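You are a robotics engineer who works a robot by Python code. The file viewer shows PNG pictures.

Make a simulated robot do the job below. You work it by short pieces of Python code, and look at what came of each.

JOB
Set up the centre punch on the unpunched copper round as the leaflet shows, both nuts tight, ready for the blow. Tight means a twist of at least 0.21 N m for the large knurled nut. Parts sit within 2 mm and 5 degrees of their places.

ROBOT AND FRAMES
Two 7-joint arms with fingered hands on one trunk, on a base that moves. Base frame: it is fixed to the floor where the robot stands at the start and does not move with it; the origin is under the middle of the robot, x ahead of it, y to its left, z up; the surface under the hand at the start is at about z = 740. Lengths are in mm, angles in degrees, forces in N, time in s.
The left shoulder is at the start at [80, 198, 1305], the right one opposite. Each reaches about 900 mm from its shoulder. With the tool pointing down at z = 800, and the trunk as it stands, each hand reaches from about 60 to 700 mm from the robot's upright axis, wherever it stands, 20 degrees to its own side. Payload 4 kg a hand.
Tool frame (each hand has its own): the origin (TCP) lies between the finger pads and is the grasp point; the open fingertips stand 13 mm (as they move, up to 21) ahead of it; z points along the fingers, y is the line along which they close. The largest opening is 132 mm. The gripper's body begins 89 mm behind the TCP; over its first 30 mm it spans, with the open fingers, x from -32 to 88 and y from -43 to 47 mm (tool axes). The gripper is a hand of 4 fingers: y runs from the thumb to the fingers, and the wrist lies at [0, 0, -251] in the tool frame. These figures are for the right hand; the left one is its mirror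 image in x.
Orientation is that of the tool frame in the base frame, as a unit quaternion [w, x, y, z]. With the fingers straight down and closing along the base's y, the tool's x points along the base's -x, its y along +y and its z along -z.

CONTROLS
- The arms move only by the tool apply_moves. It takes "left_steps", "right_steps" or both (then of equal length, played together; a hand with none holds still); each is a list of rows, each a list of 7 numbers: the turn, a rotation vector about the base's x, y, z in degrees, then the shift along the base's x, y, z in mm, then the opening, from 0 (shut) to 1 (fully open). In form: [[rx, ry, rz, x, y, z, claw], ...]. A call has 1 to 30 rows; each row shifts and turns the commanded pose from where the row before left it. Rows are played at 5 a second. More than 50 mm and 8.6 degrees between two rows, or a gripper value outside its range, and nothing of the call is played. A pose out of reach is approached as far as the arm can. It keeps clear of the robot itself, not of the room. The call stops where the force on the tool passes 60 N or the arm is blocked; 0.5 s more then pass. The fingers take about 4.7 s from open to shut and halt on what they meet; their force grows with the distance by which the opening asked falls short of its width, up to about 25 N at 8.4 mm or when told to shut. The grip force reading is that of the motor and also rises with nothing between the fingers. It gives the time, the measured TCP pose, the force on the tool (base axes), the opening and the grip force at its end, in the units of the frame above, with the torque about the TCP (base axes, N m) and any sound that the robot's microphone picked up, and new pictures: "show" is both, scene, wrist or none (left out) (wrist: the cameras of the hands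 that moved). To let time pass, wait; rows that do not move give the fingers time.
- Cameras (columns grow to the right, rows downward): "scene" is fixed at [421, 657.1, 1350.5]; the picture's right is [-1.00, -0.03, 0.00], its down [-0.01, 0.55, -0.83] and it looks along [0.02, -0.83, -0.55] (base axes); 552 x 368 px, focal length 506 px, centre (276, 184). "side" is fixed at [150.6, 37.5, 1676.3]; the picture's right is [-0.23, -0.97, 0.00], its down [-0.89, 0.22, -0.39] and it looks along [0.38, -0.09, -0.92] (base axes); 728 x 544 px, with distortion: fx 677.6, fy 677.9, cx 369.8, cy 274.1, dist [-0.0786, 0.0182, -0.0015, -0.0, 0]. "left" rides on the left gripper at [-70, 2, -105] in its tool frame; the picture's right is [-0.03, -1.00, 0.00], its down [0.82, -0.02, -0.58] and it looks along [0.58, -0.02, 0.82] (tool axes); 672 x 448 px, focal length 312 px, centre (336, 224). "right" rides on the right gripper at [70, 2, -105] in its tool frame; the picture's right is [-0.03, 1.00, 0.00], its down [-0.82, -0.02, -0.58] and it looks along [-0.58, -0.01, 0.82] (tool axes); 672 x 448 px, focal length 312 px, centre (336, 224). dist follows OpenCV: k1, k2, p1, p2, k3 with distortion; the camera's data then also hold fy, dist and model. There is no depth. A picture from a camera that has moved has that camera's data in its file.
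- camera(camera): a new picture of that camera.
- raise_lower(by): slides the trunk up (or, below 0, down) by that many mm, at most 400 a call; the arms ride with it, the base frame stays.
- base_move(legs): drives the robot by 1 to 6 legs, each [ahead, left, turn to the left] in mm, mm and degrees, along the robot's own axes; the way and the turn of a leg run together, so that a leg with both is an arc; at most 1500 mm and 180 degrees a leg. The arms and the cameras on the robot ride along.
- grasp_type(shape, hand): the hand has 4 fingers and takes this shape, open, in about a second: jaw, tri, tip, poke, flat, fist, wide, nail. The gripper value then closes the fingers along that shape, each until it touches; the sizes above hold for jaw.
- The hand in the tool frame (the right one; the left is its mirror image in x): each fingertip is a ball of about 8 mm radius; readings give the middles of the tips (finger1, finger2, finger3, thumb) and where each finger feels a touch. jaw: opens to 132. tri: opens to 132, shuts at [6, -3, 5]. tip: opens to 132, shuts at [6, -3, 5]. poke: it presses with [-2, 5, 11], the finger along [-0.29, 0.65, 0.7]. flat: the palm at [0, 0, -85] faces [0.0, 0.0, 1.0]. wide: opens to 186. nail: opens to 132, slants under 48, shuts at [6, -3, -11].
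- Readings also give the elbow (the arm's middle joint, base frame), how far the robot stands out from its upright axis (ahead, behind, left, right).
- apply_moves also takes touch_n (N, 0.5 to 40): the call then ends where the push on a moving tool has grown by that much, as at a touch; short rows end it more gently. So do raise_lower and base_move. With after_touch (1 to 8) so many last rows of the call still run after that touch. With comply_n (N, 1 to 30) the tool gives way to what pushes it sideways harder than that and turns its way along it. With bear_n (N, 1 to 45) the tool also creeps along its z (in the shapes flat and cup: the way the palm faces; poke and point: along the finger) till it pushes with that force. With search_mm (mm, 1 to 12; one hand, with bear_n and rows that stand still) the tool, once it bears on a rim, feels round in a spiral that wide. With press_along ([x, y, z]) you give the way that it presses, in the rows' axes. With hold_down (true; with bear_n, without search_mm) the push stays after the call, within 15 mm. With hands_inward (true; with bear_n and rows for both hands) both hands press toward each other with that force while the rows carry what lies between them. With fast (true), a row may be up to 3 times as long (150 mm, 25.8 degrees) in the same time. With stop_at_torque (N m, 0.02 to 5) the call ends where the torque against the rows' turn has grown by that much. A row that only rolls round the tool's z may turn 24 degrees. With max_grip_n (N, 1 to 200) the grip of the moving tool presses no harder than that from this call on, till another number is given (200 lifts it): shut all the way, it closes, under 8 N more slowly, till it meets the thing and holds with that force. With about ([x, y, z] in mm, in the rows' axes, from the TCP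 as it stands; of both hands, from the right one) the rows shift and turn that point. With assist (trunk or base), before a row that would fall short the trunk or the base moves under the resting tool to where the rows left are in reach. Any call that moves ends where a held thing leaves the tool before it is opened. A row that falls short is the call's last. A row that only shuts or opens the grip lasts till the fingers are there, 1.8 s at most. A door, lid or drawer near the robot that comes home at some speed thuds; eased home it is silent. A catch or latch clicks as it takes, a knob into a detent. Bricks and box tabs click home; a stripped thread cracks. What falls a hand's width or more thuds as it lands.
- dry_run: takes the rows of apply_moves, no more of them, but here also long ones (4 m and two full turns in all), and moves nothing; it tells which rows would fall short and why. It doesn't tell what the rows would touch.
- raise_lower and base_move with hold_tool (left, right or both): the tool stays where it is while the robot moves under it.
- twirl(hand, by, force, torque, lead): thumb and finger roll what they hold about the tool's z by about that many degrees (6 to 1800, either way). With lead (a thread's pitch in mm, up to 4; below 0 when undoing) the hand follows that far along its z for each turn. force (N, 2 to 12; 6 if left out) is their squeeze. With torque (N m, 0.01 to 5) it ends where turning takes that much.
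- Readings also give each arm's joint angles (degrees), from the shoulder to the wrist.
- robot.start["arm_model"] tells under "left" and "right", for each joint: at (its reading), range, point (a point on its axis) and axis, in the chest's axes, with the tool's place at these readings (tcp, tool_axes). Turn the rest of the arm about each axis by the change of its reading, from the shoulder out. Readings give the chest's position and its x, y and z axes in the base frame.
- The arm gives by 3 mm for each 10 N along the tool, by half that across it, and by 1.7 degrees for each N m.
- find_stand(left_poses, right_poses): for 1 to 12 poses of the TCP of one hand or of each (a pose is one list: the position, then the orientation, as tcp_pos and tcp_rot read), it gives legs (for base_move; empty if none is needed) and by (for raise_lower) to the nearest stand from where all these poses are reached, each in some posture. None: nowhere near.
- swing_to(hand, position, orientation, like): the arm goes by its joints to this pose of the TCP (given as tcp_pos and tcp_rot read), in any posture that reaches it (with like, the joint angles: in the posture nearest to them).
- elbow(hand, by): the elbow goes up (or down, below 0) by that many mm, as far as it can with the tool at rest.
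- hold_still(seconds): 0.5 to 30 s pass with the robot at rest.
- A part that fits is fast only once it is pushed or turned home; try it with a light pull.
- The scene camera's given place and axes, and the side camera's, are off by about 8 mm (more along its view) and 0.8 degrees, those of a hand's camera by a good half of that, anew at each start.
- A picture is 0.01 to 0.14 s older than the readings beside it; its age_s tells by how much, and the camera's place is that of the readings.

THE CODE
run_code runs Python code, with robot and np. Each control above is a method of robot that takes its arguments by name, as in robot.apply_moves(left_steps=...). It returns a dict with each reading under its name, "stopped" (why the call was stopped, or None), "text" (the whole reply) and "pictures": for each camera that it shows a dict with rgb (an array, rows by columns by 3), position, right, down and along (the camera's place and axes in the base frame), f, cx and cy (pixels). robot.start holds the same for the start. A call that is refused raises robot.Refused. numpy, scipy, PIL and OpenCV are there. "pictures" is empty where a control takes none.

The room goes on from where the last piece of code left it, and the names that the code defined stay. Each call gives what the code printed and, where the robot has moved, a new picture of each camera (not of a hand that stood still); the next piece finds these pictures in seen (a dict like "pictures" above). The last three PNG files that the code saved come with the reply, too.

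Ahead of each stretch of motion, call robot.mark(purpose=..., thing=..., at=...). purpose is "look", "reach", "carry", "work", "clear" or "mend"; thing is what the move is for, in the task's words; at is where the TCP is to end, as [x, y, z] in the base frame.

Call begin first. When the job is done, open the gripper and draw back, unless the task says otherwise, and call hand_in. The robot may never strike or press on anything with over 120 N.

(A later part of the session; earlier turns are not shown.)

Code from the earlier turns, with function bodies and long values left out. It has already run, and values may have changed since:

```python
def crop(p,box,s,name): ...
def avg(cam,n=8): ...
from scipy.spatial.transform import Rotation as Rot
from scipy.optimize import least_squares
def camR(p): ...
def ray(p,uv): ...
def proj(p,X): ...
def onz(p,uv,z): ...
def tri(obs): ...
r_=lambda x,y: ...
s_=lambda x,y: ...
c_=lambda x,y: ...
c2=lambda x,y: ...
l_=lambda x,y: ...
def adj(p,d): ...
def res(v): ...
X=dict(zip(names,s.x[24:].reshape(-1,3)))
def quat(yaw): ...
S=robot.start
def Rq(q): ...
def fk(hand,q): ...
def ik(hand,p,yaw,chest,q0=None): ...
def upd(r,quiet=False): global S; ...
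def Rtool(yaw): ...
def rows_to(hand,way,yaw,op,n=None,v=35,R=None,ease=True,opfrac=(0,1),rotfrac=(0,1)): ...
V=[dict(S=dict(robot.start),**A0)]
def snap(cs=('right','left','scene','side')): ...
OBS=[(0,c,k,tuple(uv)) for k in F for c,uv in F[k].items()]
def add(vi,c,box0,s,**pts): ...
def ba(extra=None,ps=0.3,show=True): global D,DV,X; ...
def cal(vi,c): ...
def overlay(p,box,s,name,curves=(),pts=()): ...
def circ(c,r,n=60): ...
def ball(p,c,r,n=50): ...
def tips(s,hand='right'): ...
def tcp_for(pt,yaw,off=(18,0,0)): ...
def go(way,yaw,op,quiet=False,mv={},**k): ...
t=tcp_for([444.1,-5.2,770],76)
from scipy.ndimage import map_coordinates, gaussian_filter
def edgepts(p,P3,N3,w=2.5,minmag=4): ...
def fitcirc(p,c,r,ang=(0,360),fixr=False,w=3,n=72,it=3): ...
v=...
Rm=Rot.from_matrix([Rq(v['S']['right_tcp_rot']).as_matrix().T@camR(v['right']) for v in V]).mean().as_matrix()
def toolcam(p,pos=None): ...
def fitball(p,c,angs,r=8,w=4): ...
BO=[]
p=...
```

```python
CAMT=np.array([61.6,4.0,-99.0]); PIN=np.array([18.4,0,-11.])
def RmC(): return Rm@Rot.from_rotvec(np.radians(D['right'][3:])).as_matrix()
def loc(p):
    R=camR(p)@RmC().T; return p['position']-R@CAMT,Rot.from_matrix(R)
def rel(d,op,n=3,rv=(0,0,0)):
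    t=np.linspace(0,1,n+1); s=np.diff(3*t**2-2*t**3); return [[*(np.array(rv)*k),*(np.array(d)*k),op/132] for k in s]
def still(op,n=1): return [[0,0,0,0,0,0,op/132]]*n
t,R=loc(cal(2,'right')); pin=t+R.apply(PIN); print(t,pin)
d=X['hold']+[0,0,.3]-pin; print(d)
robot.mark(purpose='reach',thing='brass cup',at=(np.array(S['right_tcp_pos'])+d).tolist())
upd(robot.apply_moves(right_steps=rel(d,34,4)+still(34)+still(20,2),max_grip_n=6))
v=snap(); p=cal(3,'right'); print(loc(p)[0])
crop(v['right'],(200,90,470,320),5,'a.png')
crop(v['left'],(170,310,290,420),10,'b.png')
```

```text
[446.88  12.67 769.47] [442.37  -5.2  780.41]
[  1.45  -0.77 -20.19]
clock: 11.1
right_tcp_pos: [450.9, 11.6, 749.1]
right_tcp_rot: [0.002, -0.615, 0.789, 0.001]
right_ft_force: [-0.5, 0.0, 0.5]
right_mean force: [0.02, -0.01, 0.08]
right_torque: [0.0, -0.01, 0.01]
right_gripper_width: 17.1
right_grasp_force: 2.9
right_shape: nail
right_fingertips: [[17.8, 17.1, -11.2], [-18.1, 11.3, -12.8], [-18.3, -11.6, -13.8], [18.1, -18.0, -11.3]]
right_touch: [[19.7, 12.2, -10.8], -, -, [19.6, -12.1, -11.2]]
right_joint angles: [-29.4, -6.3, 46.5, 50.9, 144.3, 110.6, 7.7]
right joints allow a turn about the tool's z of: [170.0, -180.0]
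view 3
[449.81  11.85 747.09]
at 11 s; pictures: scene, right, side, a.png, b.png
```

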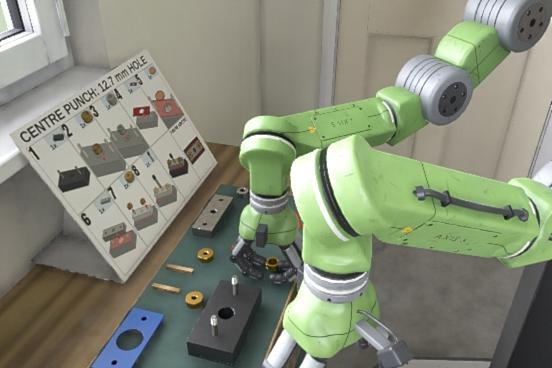

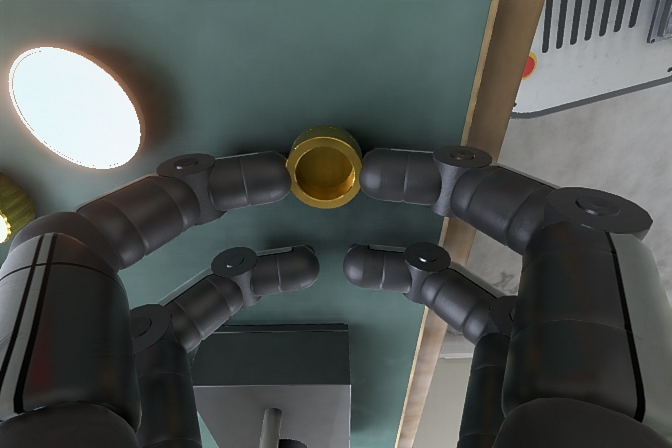

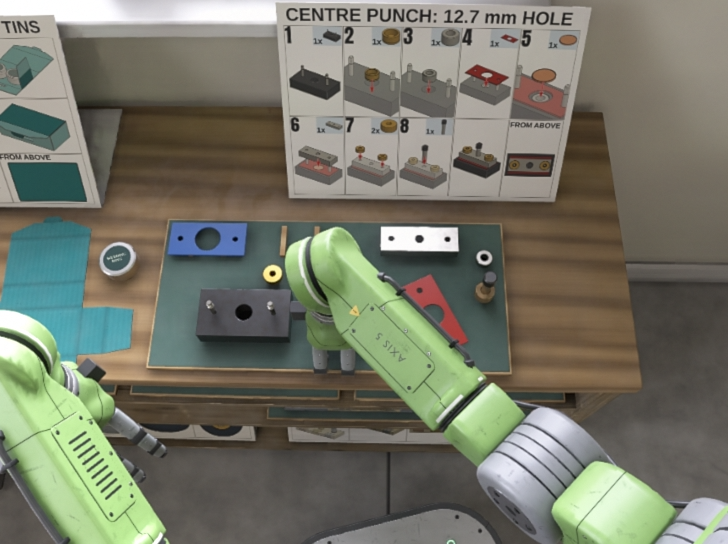

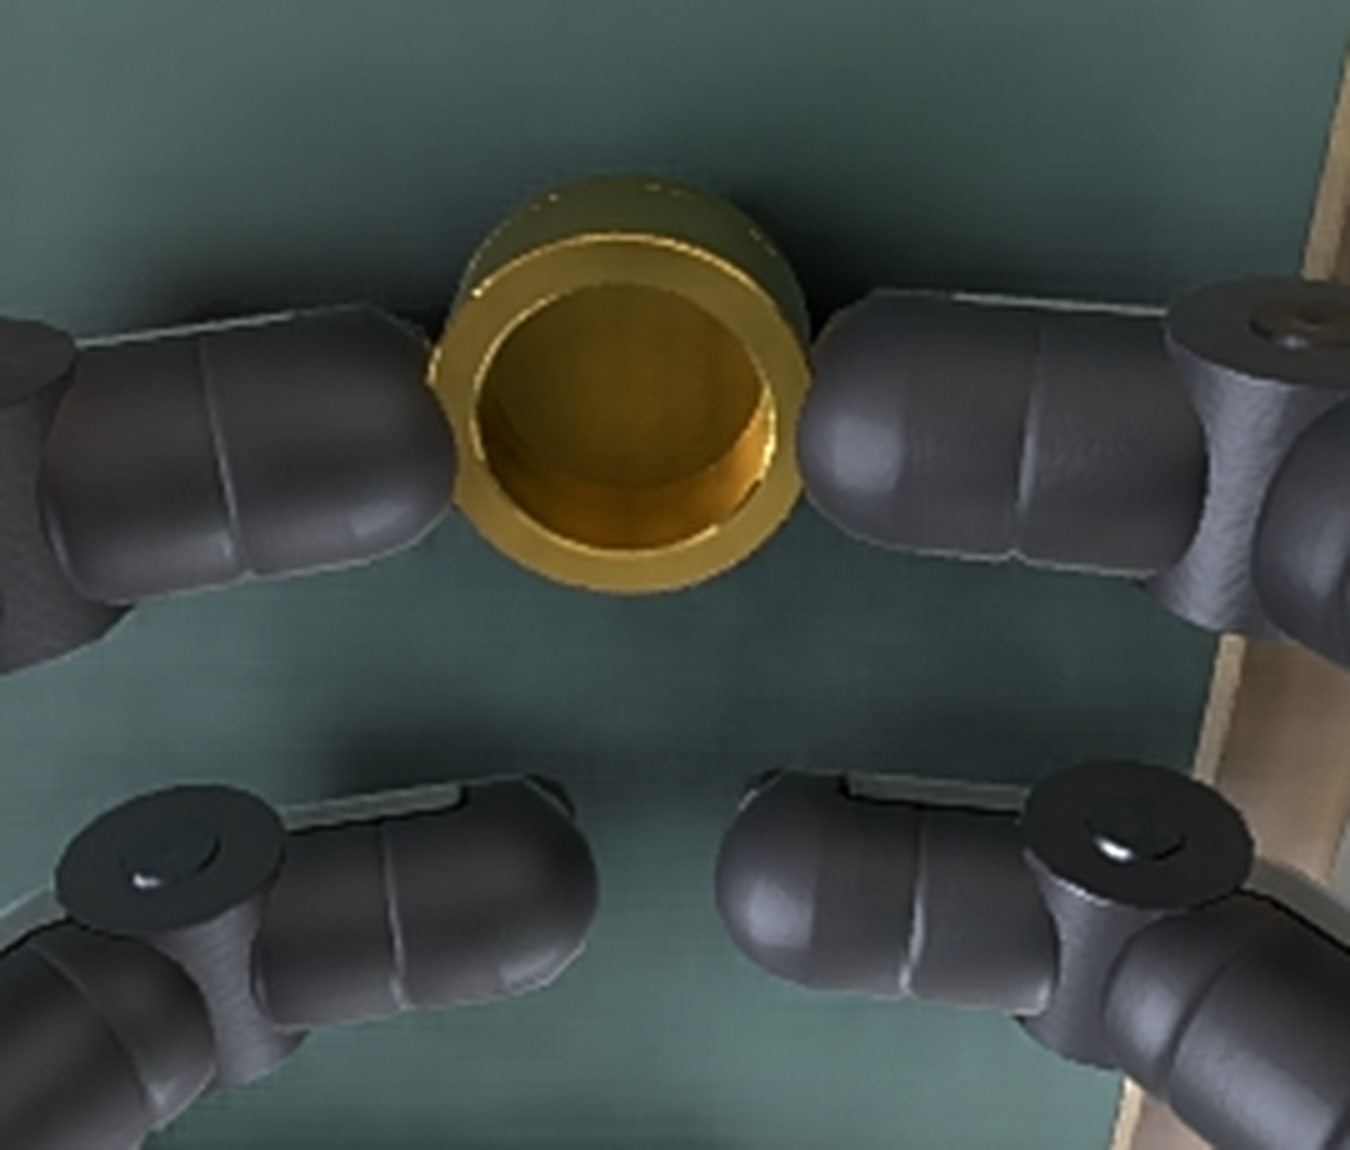

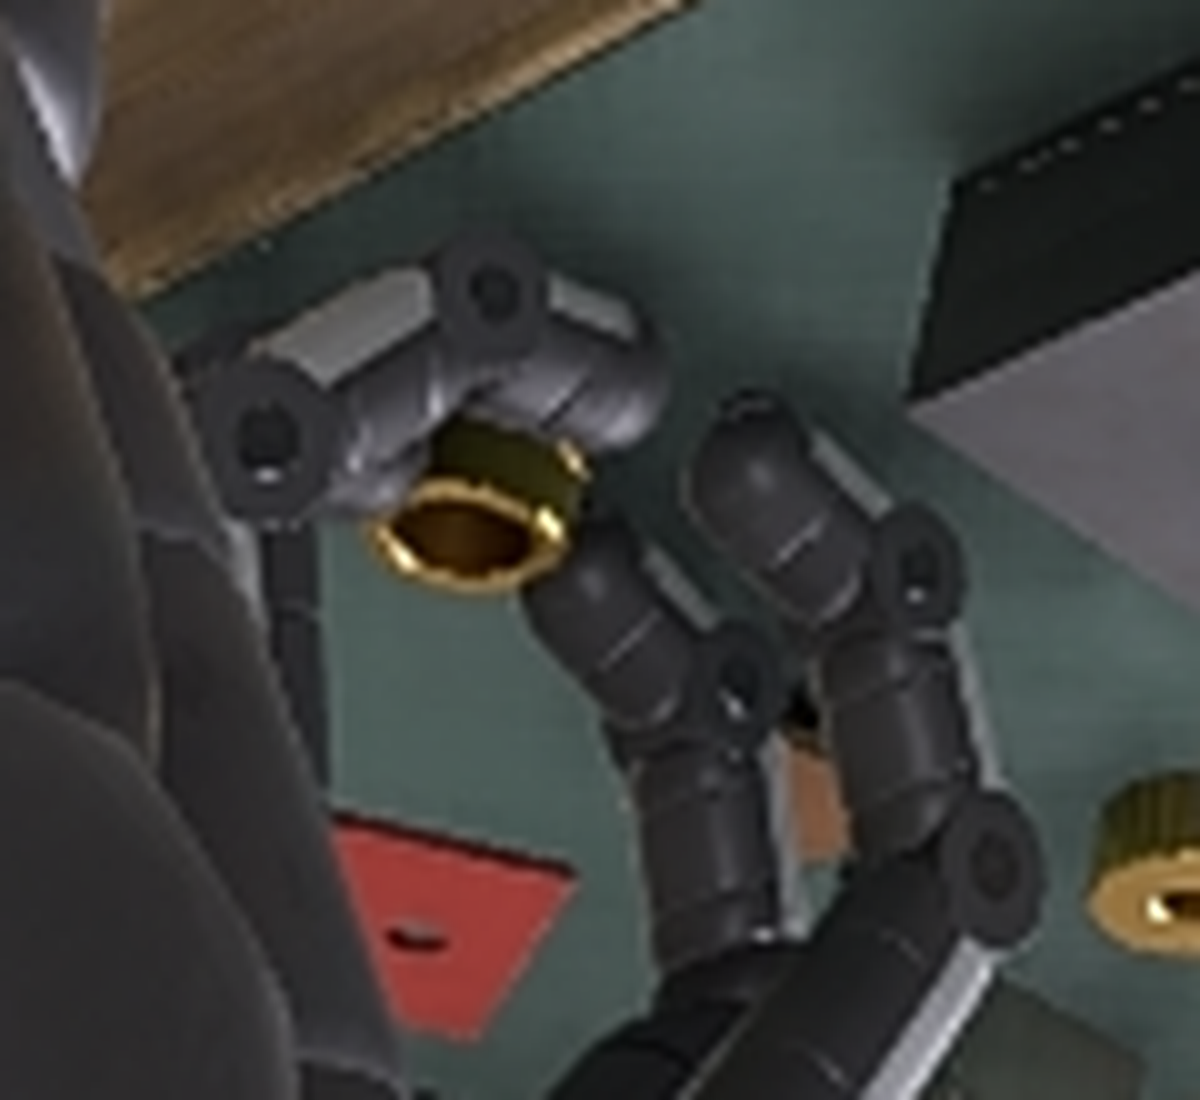

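```python
def tcam(p):
    q=dict(p); q['position']=CAMT; q['right'],q['down'],q['along']=RmC().T; return q
def fit3(p,c,r,ang=(0,360),w=3):
    c1,r1,e,n=fitcirc(p,c,r,ang,w=w); o=p['position']; return o+(c1-o)*r/r1,e,n
pt=tcam(V[3]['right'])
c0=onz(pt,(200+620/5,90+413/5),-11)
print('cup in tool',fit3(pt,c0,12,[(-65,65),(115,245)]),fitcirc(pt,c0,12,[(-65,65),(115,245)]),fitcirc(pt,c0,9))
cupT=fit3(pt,c0,12,[(-65,65),(115,245)])[0]
t3=X['hold']-Rtool(76).apply(cupT); print('tcp',t3)
BY=np.degrees(np.arctan2(*(X['stud2']-X['stud1'])[[1,0]])); print(BY)
tgt=tcp_for([*X['bore'][:2],830],BY,cupT); print(tgt)
def gofrom(p0,way,yaw,op,yaw0=None,quiet=False,mv={},pre=[],post=[],**k):
    """as go, but from a visually found pose"""
    global S
    S=dict(S); S['right_tcp_pos']=list(p0)
    if yaw0 is not None: S['right_tcp_rot']=quat(yaw0)
    return upd(robot.apply_moves(right_steps=pre+rows_to('right',way,yaw,op,**k)+post,**mv),quiet)
robot.mark(purpose='carry',thing='brass cup',at=tgt.tolist())
gofrom(t3,[t3+[0,0,88],tgt+[-8,-20,12],tgt],BY,20,yaw0=75.9,n=14)
v=snap(); p=cal(4,'right'); print(loc(p)[0])
overlay(p,(200,50,470,330),4,'a.png',[circ(X['bore'],12.5)],[X[k] for k in ['baseA','baseB','baseC','baseD','stud1','stud2']])
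crop(v['left'],(250,290,430,448),7,'b.png')
```

```text
cup in tool (array([ 19.1 ,  -0.59, -12.73]), np.float64(0.07), 52) (array([ 18.25,  -0.69, -11.  ]), np.float64(12.24), np.float64(0.07), 52) (array([ 18.3 ,  -0.58, -11.  ]), np.float64(9.1), np.float64(0.05), 71)
tcp [447.87  12.71 747.19]
75.37852491740044
[514.9  150.09 817.27]
clock: 14.5
right_tcp_pos: [517.0, 150.8, 818.4]
right_tcp_rot: [0.002, -0.612, 0.791, 0.001]
right_ft_force: [0.6, 0.4, -1.1]
right_torque: [0.03, -0.06, 0.01]
right_gripper_width: 19.0
right_grasp_force: 0.5
right_shape: nail
right_fingertips: [[18.6, 17.2, -10.1], [-17.6, 15.7, -10.6], [-17.8, -16.1, -10.7], [17.8, -19.4, -9.8]]
right_touch: [[19.4, 11.1, -10.1], -, -, [19.8, -12.0, -10.7]]
right_joint angles: [-38.6, 31.0, 28.3, 31.2, 144.7, 109.5, 17.9]
right joints allow a turn about the tool's z of: [150.0, -190.0]
view 4
[516.69 149.37 816.73]
at 14 s; pictures: scene, right, side, a.png, b.png
```

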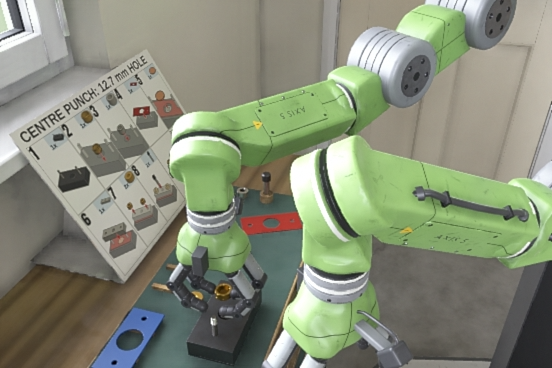

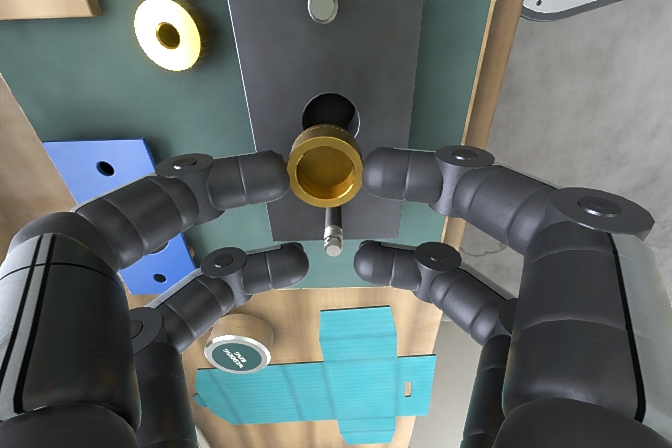

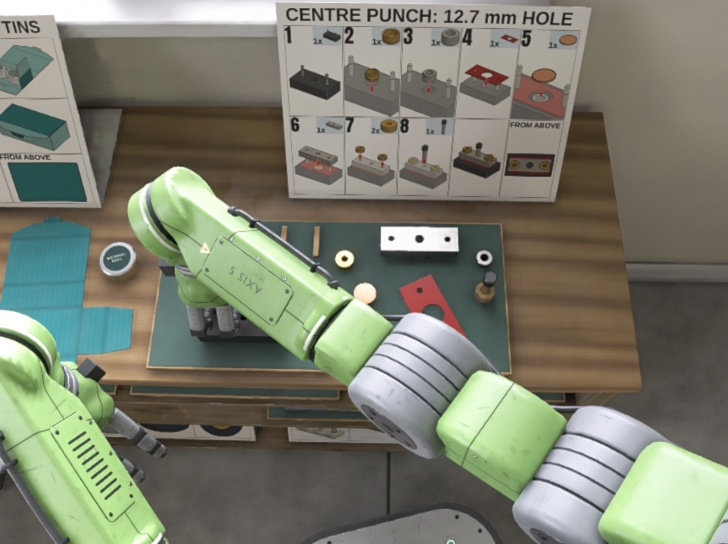

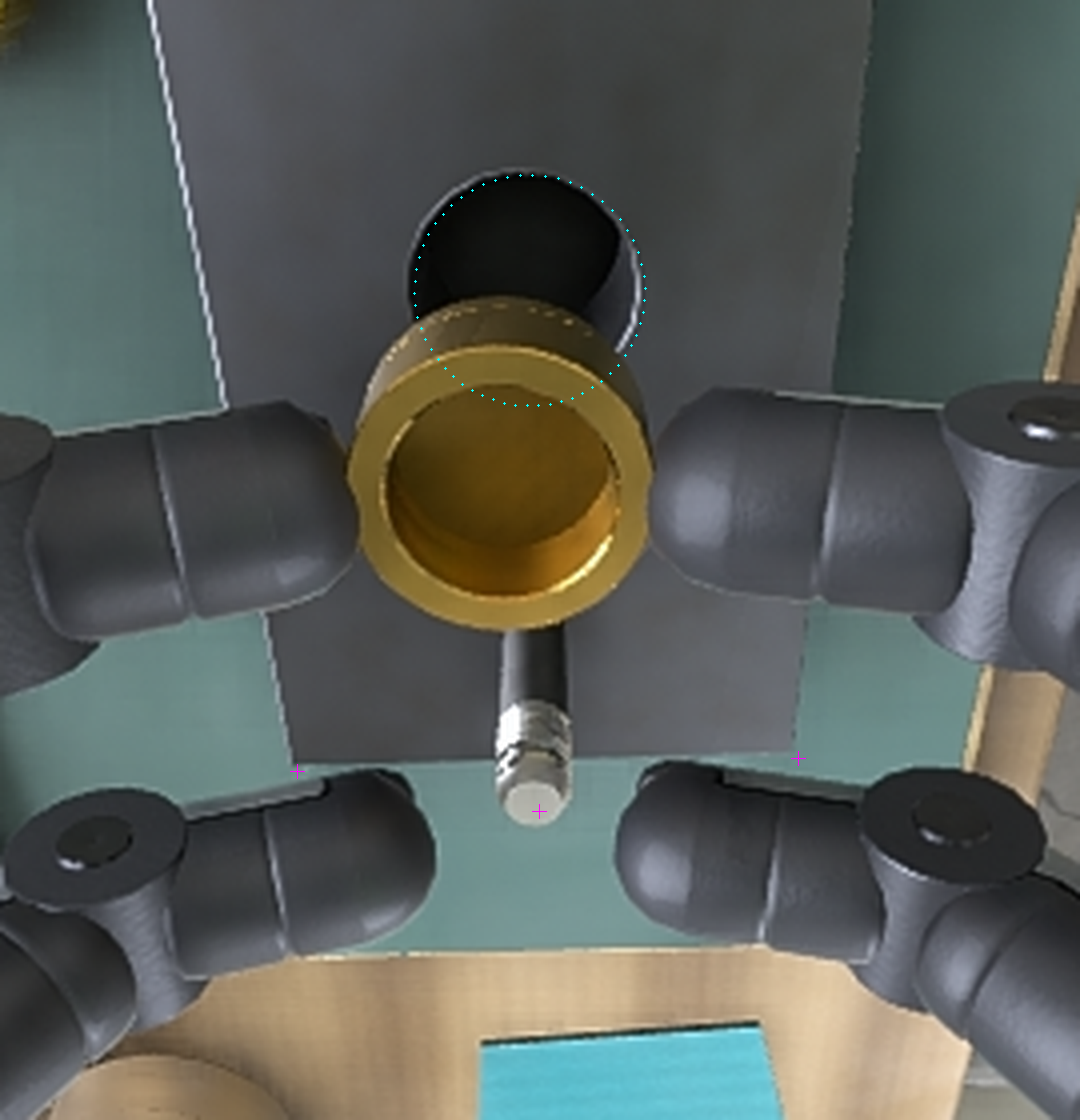

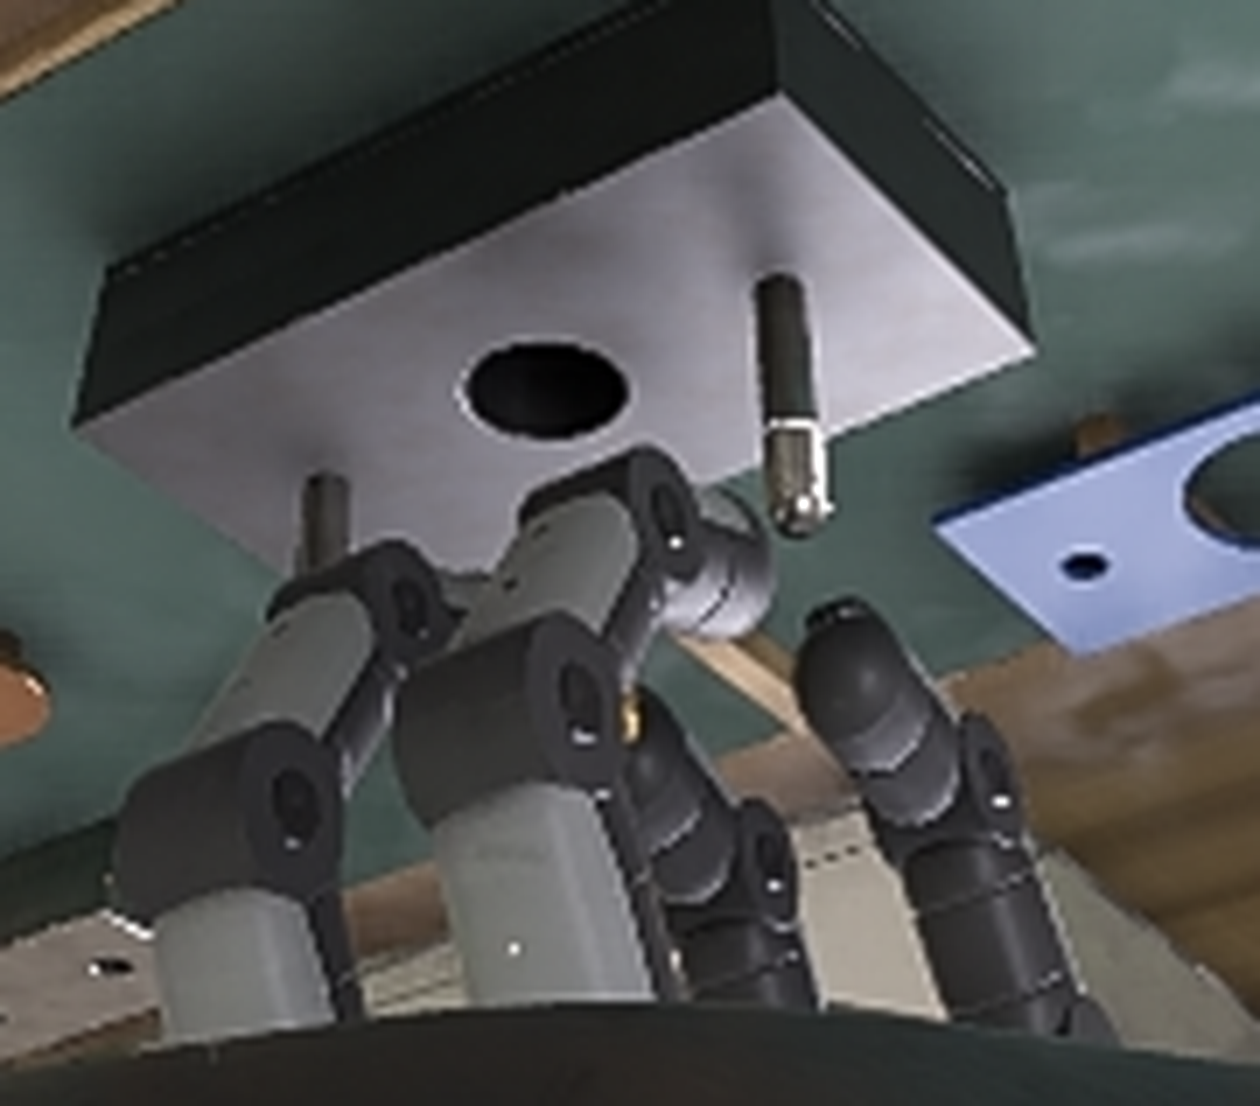

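```python
add(4,'right',(200,50),4,baseC=(793,751),baseD=(292,764),stud2=(534,803))
p=cal(4,'right')
for k,r in(('nut2',14.5),('stud1',2.6),('blueh',4.3),('blueh2',4.3)):
    f=fitcirc(p,X[k]+[.5,-1,0],r,w=3); print(k,f)
    if k in('nut2','blueh','blueh2'): OBS.append((4,'right',k,tuple(proj(p,f[0])[0])))
f=fitcirc(p,X['bore']+[.5,-1,0],12.3,(180,350)); print(f)
crop(V[4]['right'],(285,0,375,110),10,'a.png')
pt=tcam(V[4]['right'])
c0=onz(pt,(200+501/4,50+486/4),-12)
print('cup in tool',fit3(pt,c0,12,[(-65,65),(115,245)]),fit3(pt,c0,8.92))
c=fit3(pt,c0,12,[(-65,65),(115,245)])[0]
overlay(pt,(275,110,375,215),11,'b.png',[circ(c,12),circ(c,8.9),circ(c+[0,0,10],11.5),circ(c+[0,0,8],8.8)])
pt=tcam(V[3]['right']);c=cupT
overlay(pt,(275,110,375,215),11,'c.png',[circ(c,12),circ(c,8.9),circ(c+[0,0,10],11.5),circ(c+[0,0,8],8.8)])
```

```text
nut2 (array([569.32,  81.65, 760.46]), np.float64(13.49), np.float64(0.05), 64)
stud1 (array([500.93,  89.74, 816.66]), np.float64(3.44), np.float64(0.07), 48)
blueh (array([639.25, 126.4 , 758.97]), np.float64(4.45), np.float64(0.04), 72)
blueh2 (array([660.54, 207.67, 758.9 ]), np.float64(4.23), np.float64(0.1), 72)
(array([511.37, 130.83, 779.91]), np.float64(12.27), np.float64(0.07), 34)
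cup in tool (array([ 18.78,  -0.42, -11.64]), np.float64(0.04), 51) (array([ 19.06,  -0.38, -11.9 ]), np.float64(0.06), 72)
at 14 s; pictures: a.png, b.png, c.png
```

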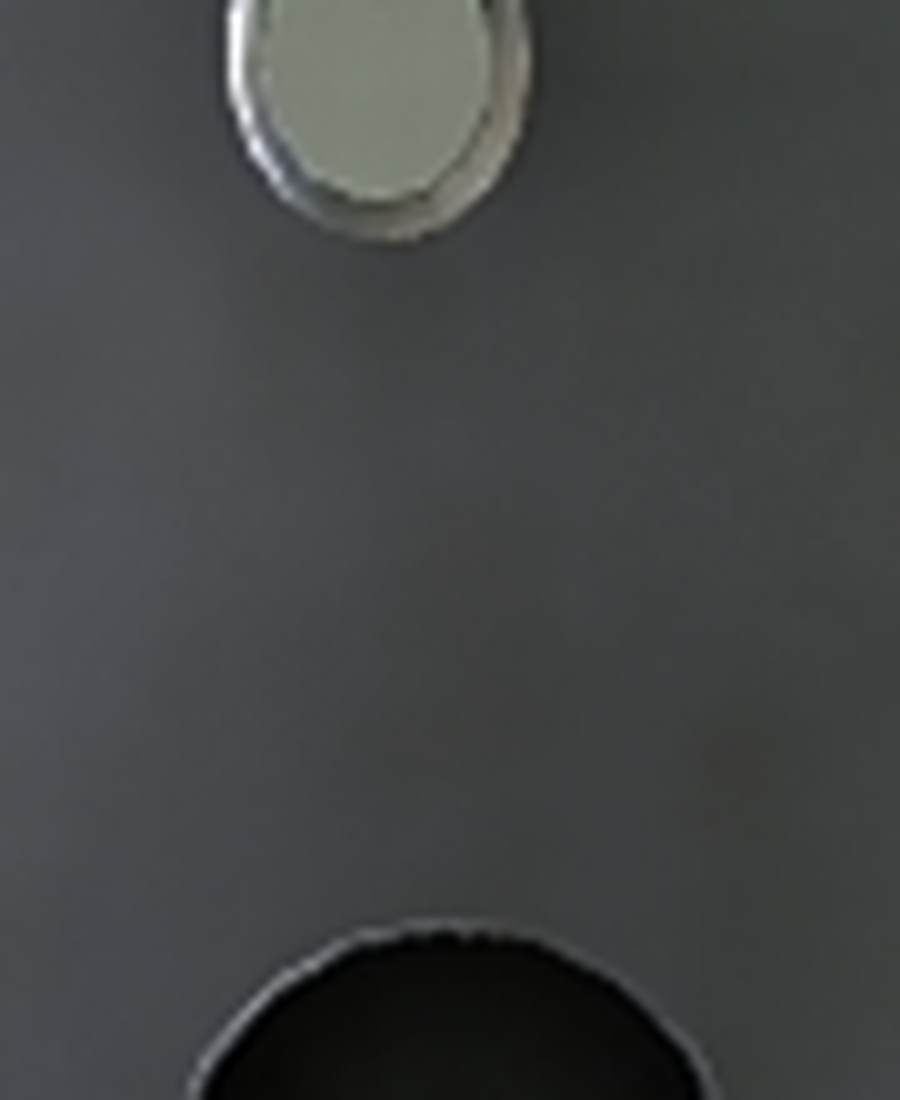

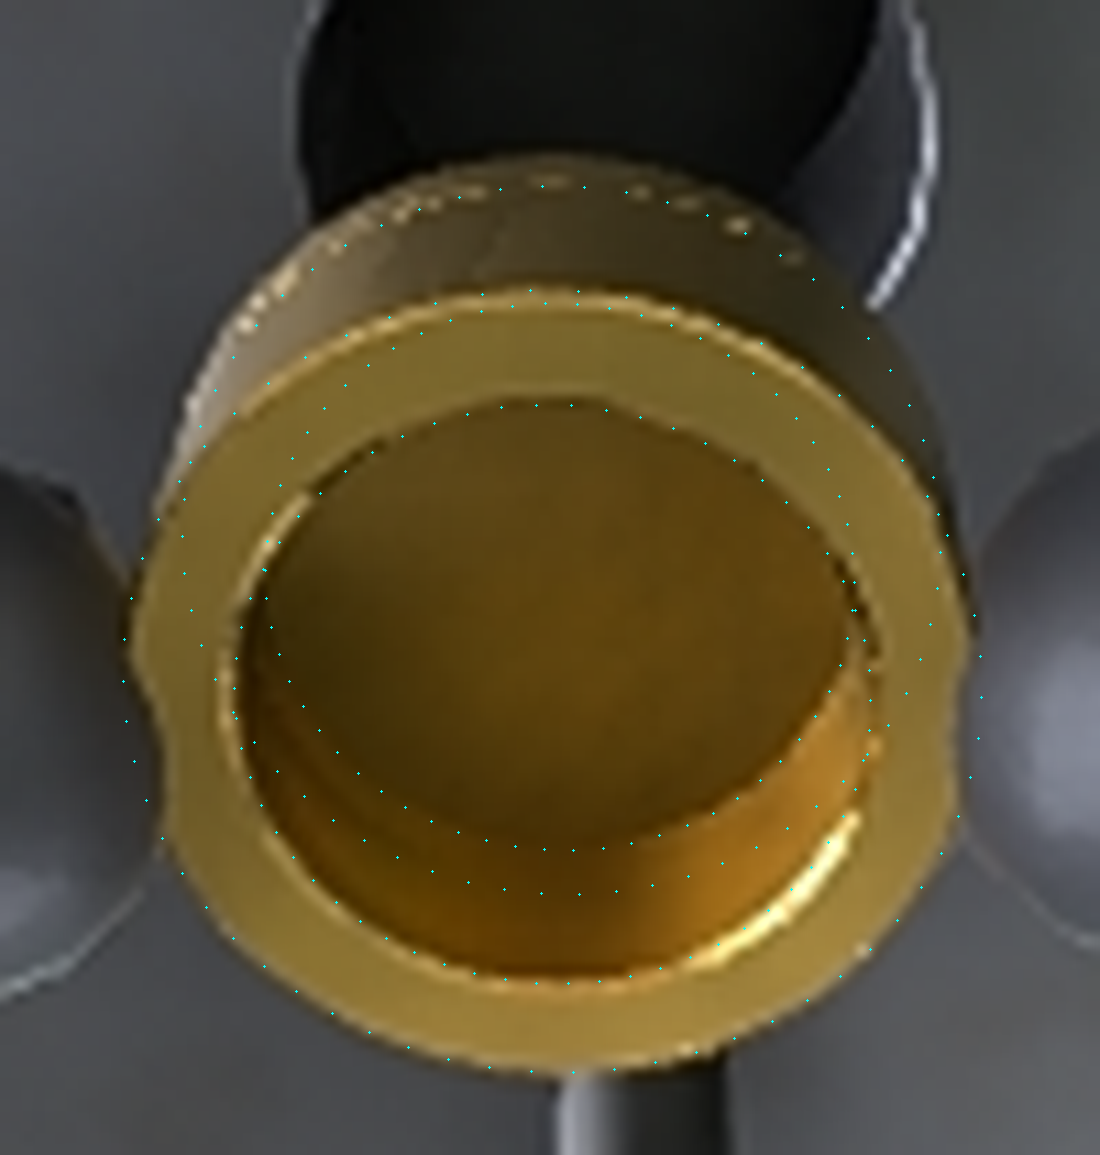

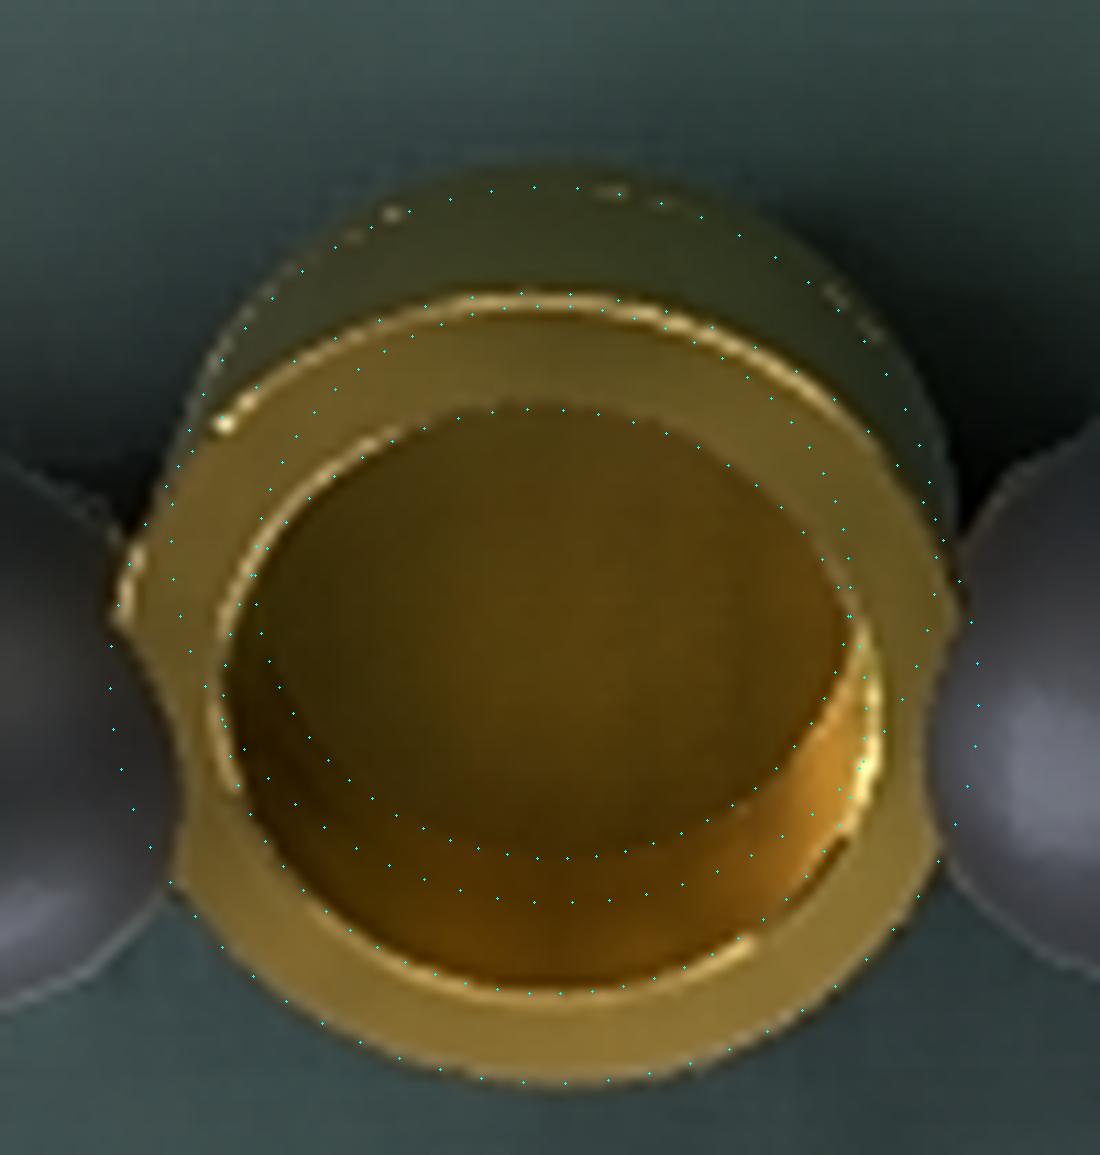

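```python
add(4,'right',(285,0),10,stud1=(376,66))
p=cal(4,'right'); OBS.append((4,'right','bore',tuple(proj(p,[511.37,130.83,779.91])[0])))
p=cal(3,'right'); OBS.append((3,'right','cu',tuple(proj(p,fitcirc(p,X['cu']+[1.5,0,0],16.3,w=5)[0])[0])))
OBS.append((3,'right','hold',tuple(proj(tcam(V[3]['right']),cupT)[0])))
def extra(D,DV,X): return list((np.array([69.5,2,-105.])+Rm@D['right'][:3]-CAMT)/.6)
ba(extra,ps=.6)
pt=tcam(V[4]['right']); cupT=fit3(pt,onz(pt,(200+501/4,50+486/4),-12),12,[(-65,65),(115,245)])[0]
t,R=loc(cal(4,'right')); print('tcp',t,np.degrees((R*Rtool(BY).inv()).as_rotvec()))
bot=t+R.apply(cupT+[0,0,12]); d=X['bore']+[0,0,3.5]-bot; print(cupT,bot,d)
for vi in(1,2,3): print(fitcirc(cal(vi,'right'),X['hold'],12,[(20,130),(200,310)]))
```

```text
0 right rms 0.18 [('hold', [0.2, 0.8])]
0 scene rms 0.24 []
0 left rms 0.06 []
0 side rms 0.19 []
1 right rms 0.18 []
1 left rms 0.19 [('redC', [-0.1, 0.7])]
1 side rms 0.19 []
2 right rms 0.08 []
4 right rms 0.11 []
3 right rms 0.13 []
{'scene': array([ 0.84,  0.08, -6.55,  0.88, -0.31, -0.4 ]), 'side': array([-0.78, -1.24, -1.98,  0.2 ,  0.11,  0.09]), 'right': array([2.26, 2.76, 9.33, 0.18, 0.02, 0.18]), 'left': array([-0.79, -0.27,  0.42,  0.13,  0.07, -0.36])} [0.52 0.57 0.58 0.14 0.14 0.15]
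{(0, 'left'): array([-0.04, -0.17, -0.04,  0.06,  0.  , -0.06]), (0, 'right'): array([-0.03, -0.07, -0.07, -0.06, -0.06,  0.11]), (1, 'left'): array([-0.01,  0.16,  0.05, -0.02,  0.02, -0.01]), (1, 'right'): array([ 0.11, -0.4 ,  0.13,  0.08,  0.01, -0.01]), (2, 'right'): array([-0.88, -0.31,  0.68,  0.06, -0.04, -0.02]), (3, 'right'): array([ 1.45,  0.5 , -3.83, -0.01,  0.03, -0.1 ]), (4, 'right'): array([ 0.01,  0.24,  0.07, -0.02,  0.07,  0.07])}
barc [ 569.24 -141.56  769.08] [1.1  0.96 1.06]
barh1 [ 558.95 -182.22  769.05] [1.16 1.01 1.09]
barh2 [ 579.86 -100.72  769.12] [1.07 0.93 1.06]
baseA [528.69  61.14 780.01] [0.84 0.76 0.9 ]
baseB [461.26  78.73 779.99] [0.67 0.67 0.87]
baseBb [461.15  78.38 750.65] [0.7  0.69 0.95]
baseC [493.66 203.65 779.83] [0.78 0.81 0.9 ]
baseCb [493.7  203.4  750.61] [0.82 0.86 0.99]
baseD [561.19 186.27 779.99] [0.89 0.86 0.9 ]
blueh [639.68 127.84 758.99] [1.14 0.93 1.08]
blueh2 [660.85 209.35 758.91] [1.2  1.05 1.07]
bore [511.22 132.24 780.01] [0.74 0.72 0.88]
cu [507.41 -42.33 759.01] [0.83 0.72 0.98]
die [ 519.71 -228.7   763.  ] [1.23 1.1  1.4 ]
hold [444.45  -5.4  760.11] [0.69 0.63 0.96]
leafBL [698.65  35.05 743.5 ] [1.44 1.1  1.4 ]
leafBR [ 593.73 -372.94  744.53] [1.85 1.84 1.81]
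mat [ 573.28 -274.15  750.57] [1.39 1.26 0.97]
mat2 [ 343.59 -215.97  750.57] [0.91 0.89 1.02]
nut1 [567.59 -26.3  760.54] [0.96 0.82 1.01]
nut2 [569.53  82.85 760.55] [0.89 0.81 1.02]
punch [ 468.59 -213.51  813.13] [1.15 0.94 1.3 ]
redA [ 403.87 -169.81  751.73] [0.87 0.83 1.07]
redB [ 392.16 -117.46  751.59] [0.77 0.73 1.05]
redC [505.52 -93.02 751.47] [0.94 0.83 1.05]
redD [ 516.91 -145.75  751.8 ] [1.04 0.9  1.06]
redc [ 454.18 -131.4   751.63] [0.9  0.8  1.03]
redh1 [ 413.55 -140.45  751.68] [0.82 0.78 1.05]
redh2 [ 495.77 -122.7   751.59] [0.94 0.85 1.03]
stick1a [631.18   2.63 756.87] [1.2  0.96 1.19]
stick1b [583.84  14.75 756.66] [1.06 0.88 1.16]
stud1 [500.65  91.58 816.81] [0.68 0.66 0.81]
stud2 [521.71 172.64 816.73] [0.76 0.78 0.82]
tcp [516.74 150.76 817.8 ] [ 0.25 -0.14  0.06]
[ 18.92  -0.36 -11.56] [512.33 132.37 817.27] [ -1.1   -0.13 -33.76]
(array([444.4 ,  -5.29, 760.11]), np.float64(12.04), np.float64(0.05), 44)
(array([444.38,  -5.41, 760.11]), np.float64(12.04), np.float64(0.03), 44)
(array([444.49,  -5.37, 760.11]), np.float64(12.58), np.float64(0.06), 43)
at 14 s; pictures: none, as the robot has not moved
```

```python
OBS[:]=[o for o in OBS if not(o[0]==3 and o[2]=='hold')]
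ba(extra,ps=.6,show=False)
for vi in (1,2,3,4): 
    t,R=loc(cal(vi,'right')); print(vi,'tcp',t,V[vi]['S']['right_tcp_pos'],np.degrees((R*Rtool(BY).inv()).as_rotvec()))
pt=tcam(V[4]['right']); cupT=fit3(pt,onz(pt,(200+501/4,50+486/4),-12),12.03,[(-65,65),(115,245)])[0]
bot=t+R.apply(cupT+[0,0,12]); d=X['bore']+[0,0,3.5]-bot; print(cupT,bot,d)
robot.mark(purpose='carry',thing='brass cup',at=(t+d).tolist())
upd(robot.apply_moves(right_steps=rel(d,17,6),max_grip_n=4))
v=snap(); p=cal(5,'right'); print(loc(p)[0])
crop(p,(130,40,500,330),4,'a.png')
crop(p,(275,110,375,215),11,'b.png')
crop(v['left'],(250,290,430,448),7,'c.png')
```

```text
1 tcp [441.    -1.38 850.75] [441.1, -1.4, 851.0] [-0.16  0.13  0.53]
2 tcp [446.97  13.51 770.15] [446.3, 12.1, 770.7] [ 0.14 -0.13  0.51]
3 tcp [450.56  12.17 748.39] [450.9, 11.6, 749.1] [ 0.23 -0.22  0.51]
4 tcp [516.29 150.69 817.96] [517.0, 150.8, 818.4] [ 0.27 -0.13  0.08]
[ 18.81  -0.33 -11.27] [511.89 132.4  817.13] [ -1.22  -0.31 -33.27]
clock: 16.0
right_tcp_pos: [517.0, 149.2, 785.4]
right_tcp_rot: [0.003, -0.611, 0.791, 0.0]
right_ft_force: [0.2, -0.3, 0.2]
right_torque: [0.02, 0.03, -0.05]
right_gripper_width: 16.8
right_grasp_force: 0.2
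right_shape: nail
right_fingertips: [[18.6, 17.2, -10.1], [-17.5, 14.7, -11.0], [-18.0, -14.5, -11.2], [17.8, -19.4, -9.8]]
right_touch: [[19.9, 11.6, -9.7], -, -, [20.5, -11.8, -10.5]]
right_joint angles: [-38.4, 33.9, 21.7, 29.7, 148.2, 102.3, 21.1]
right joints allow a turn about the tool's z of: [150.0, -200.0]
view 5
[516.63 150.07 784.53]
at 16 s; pictures: scene, right, side, a.png, b.png, c.png
```

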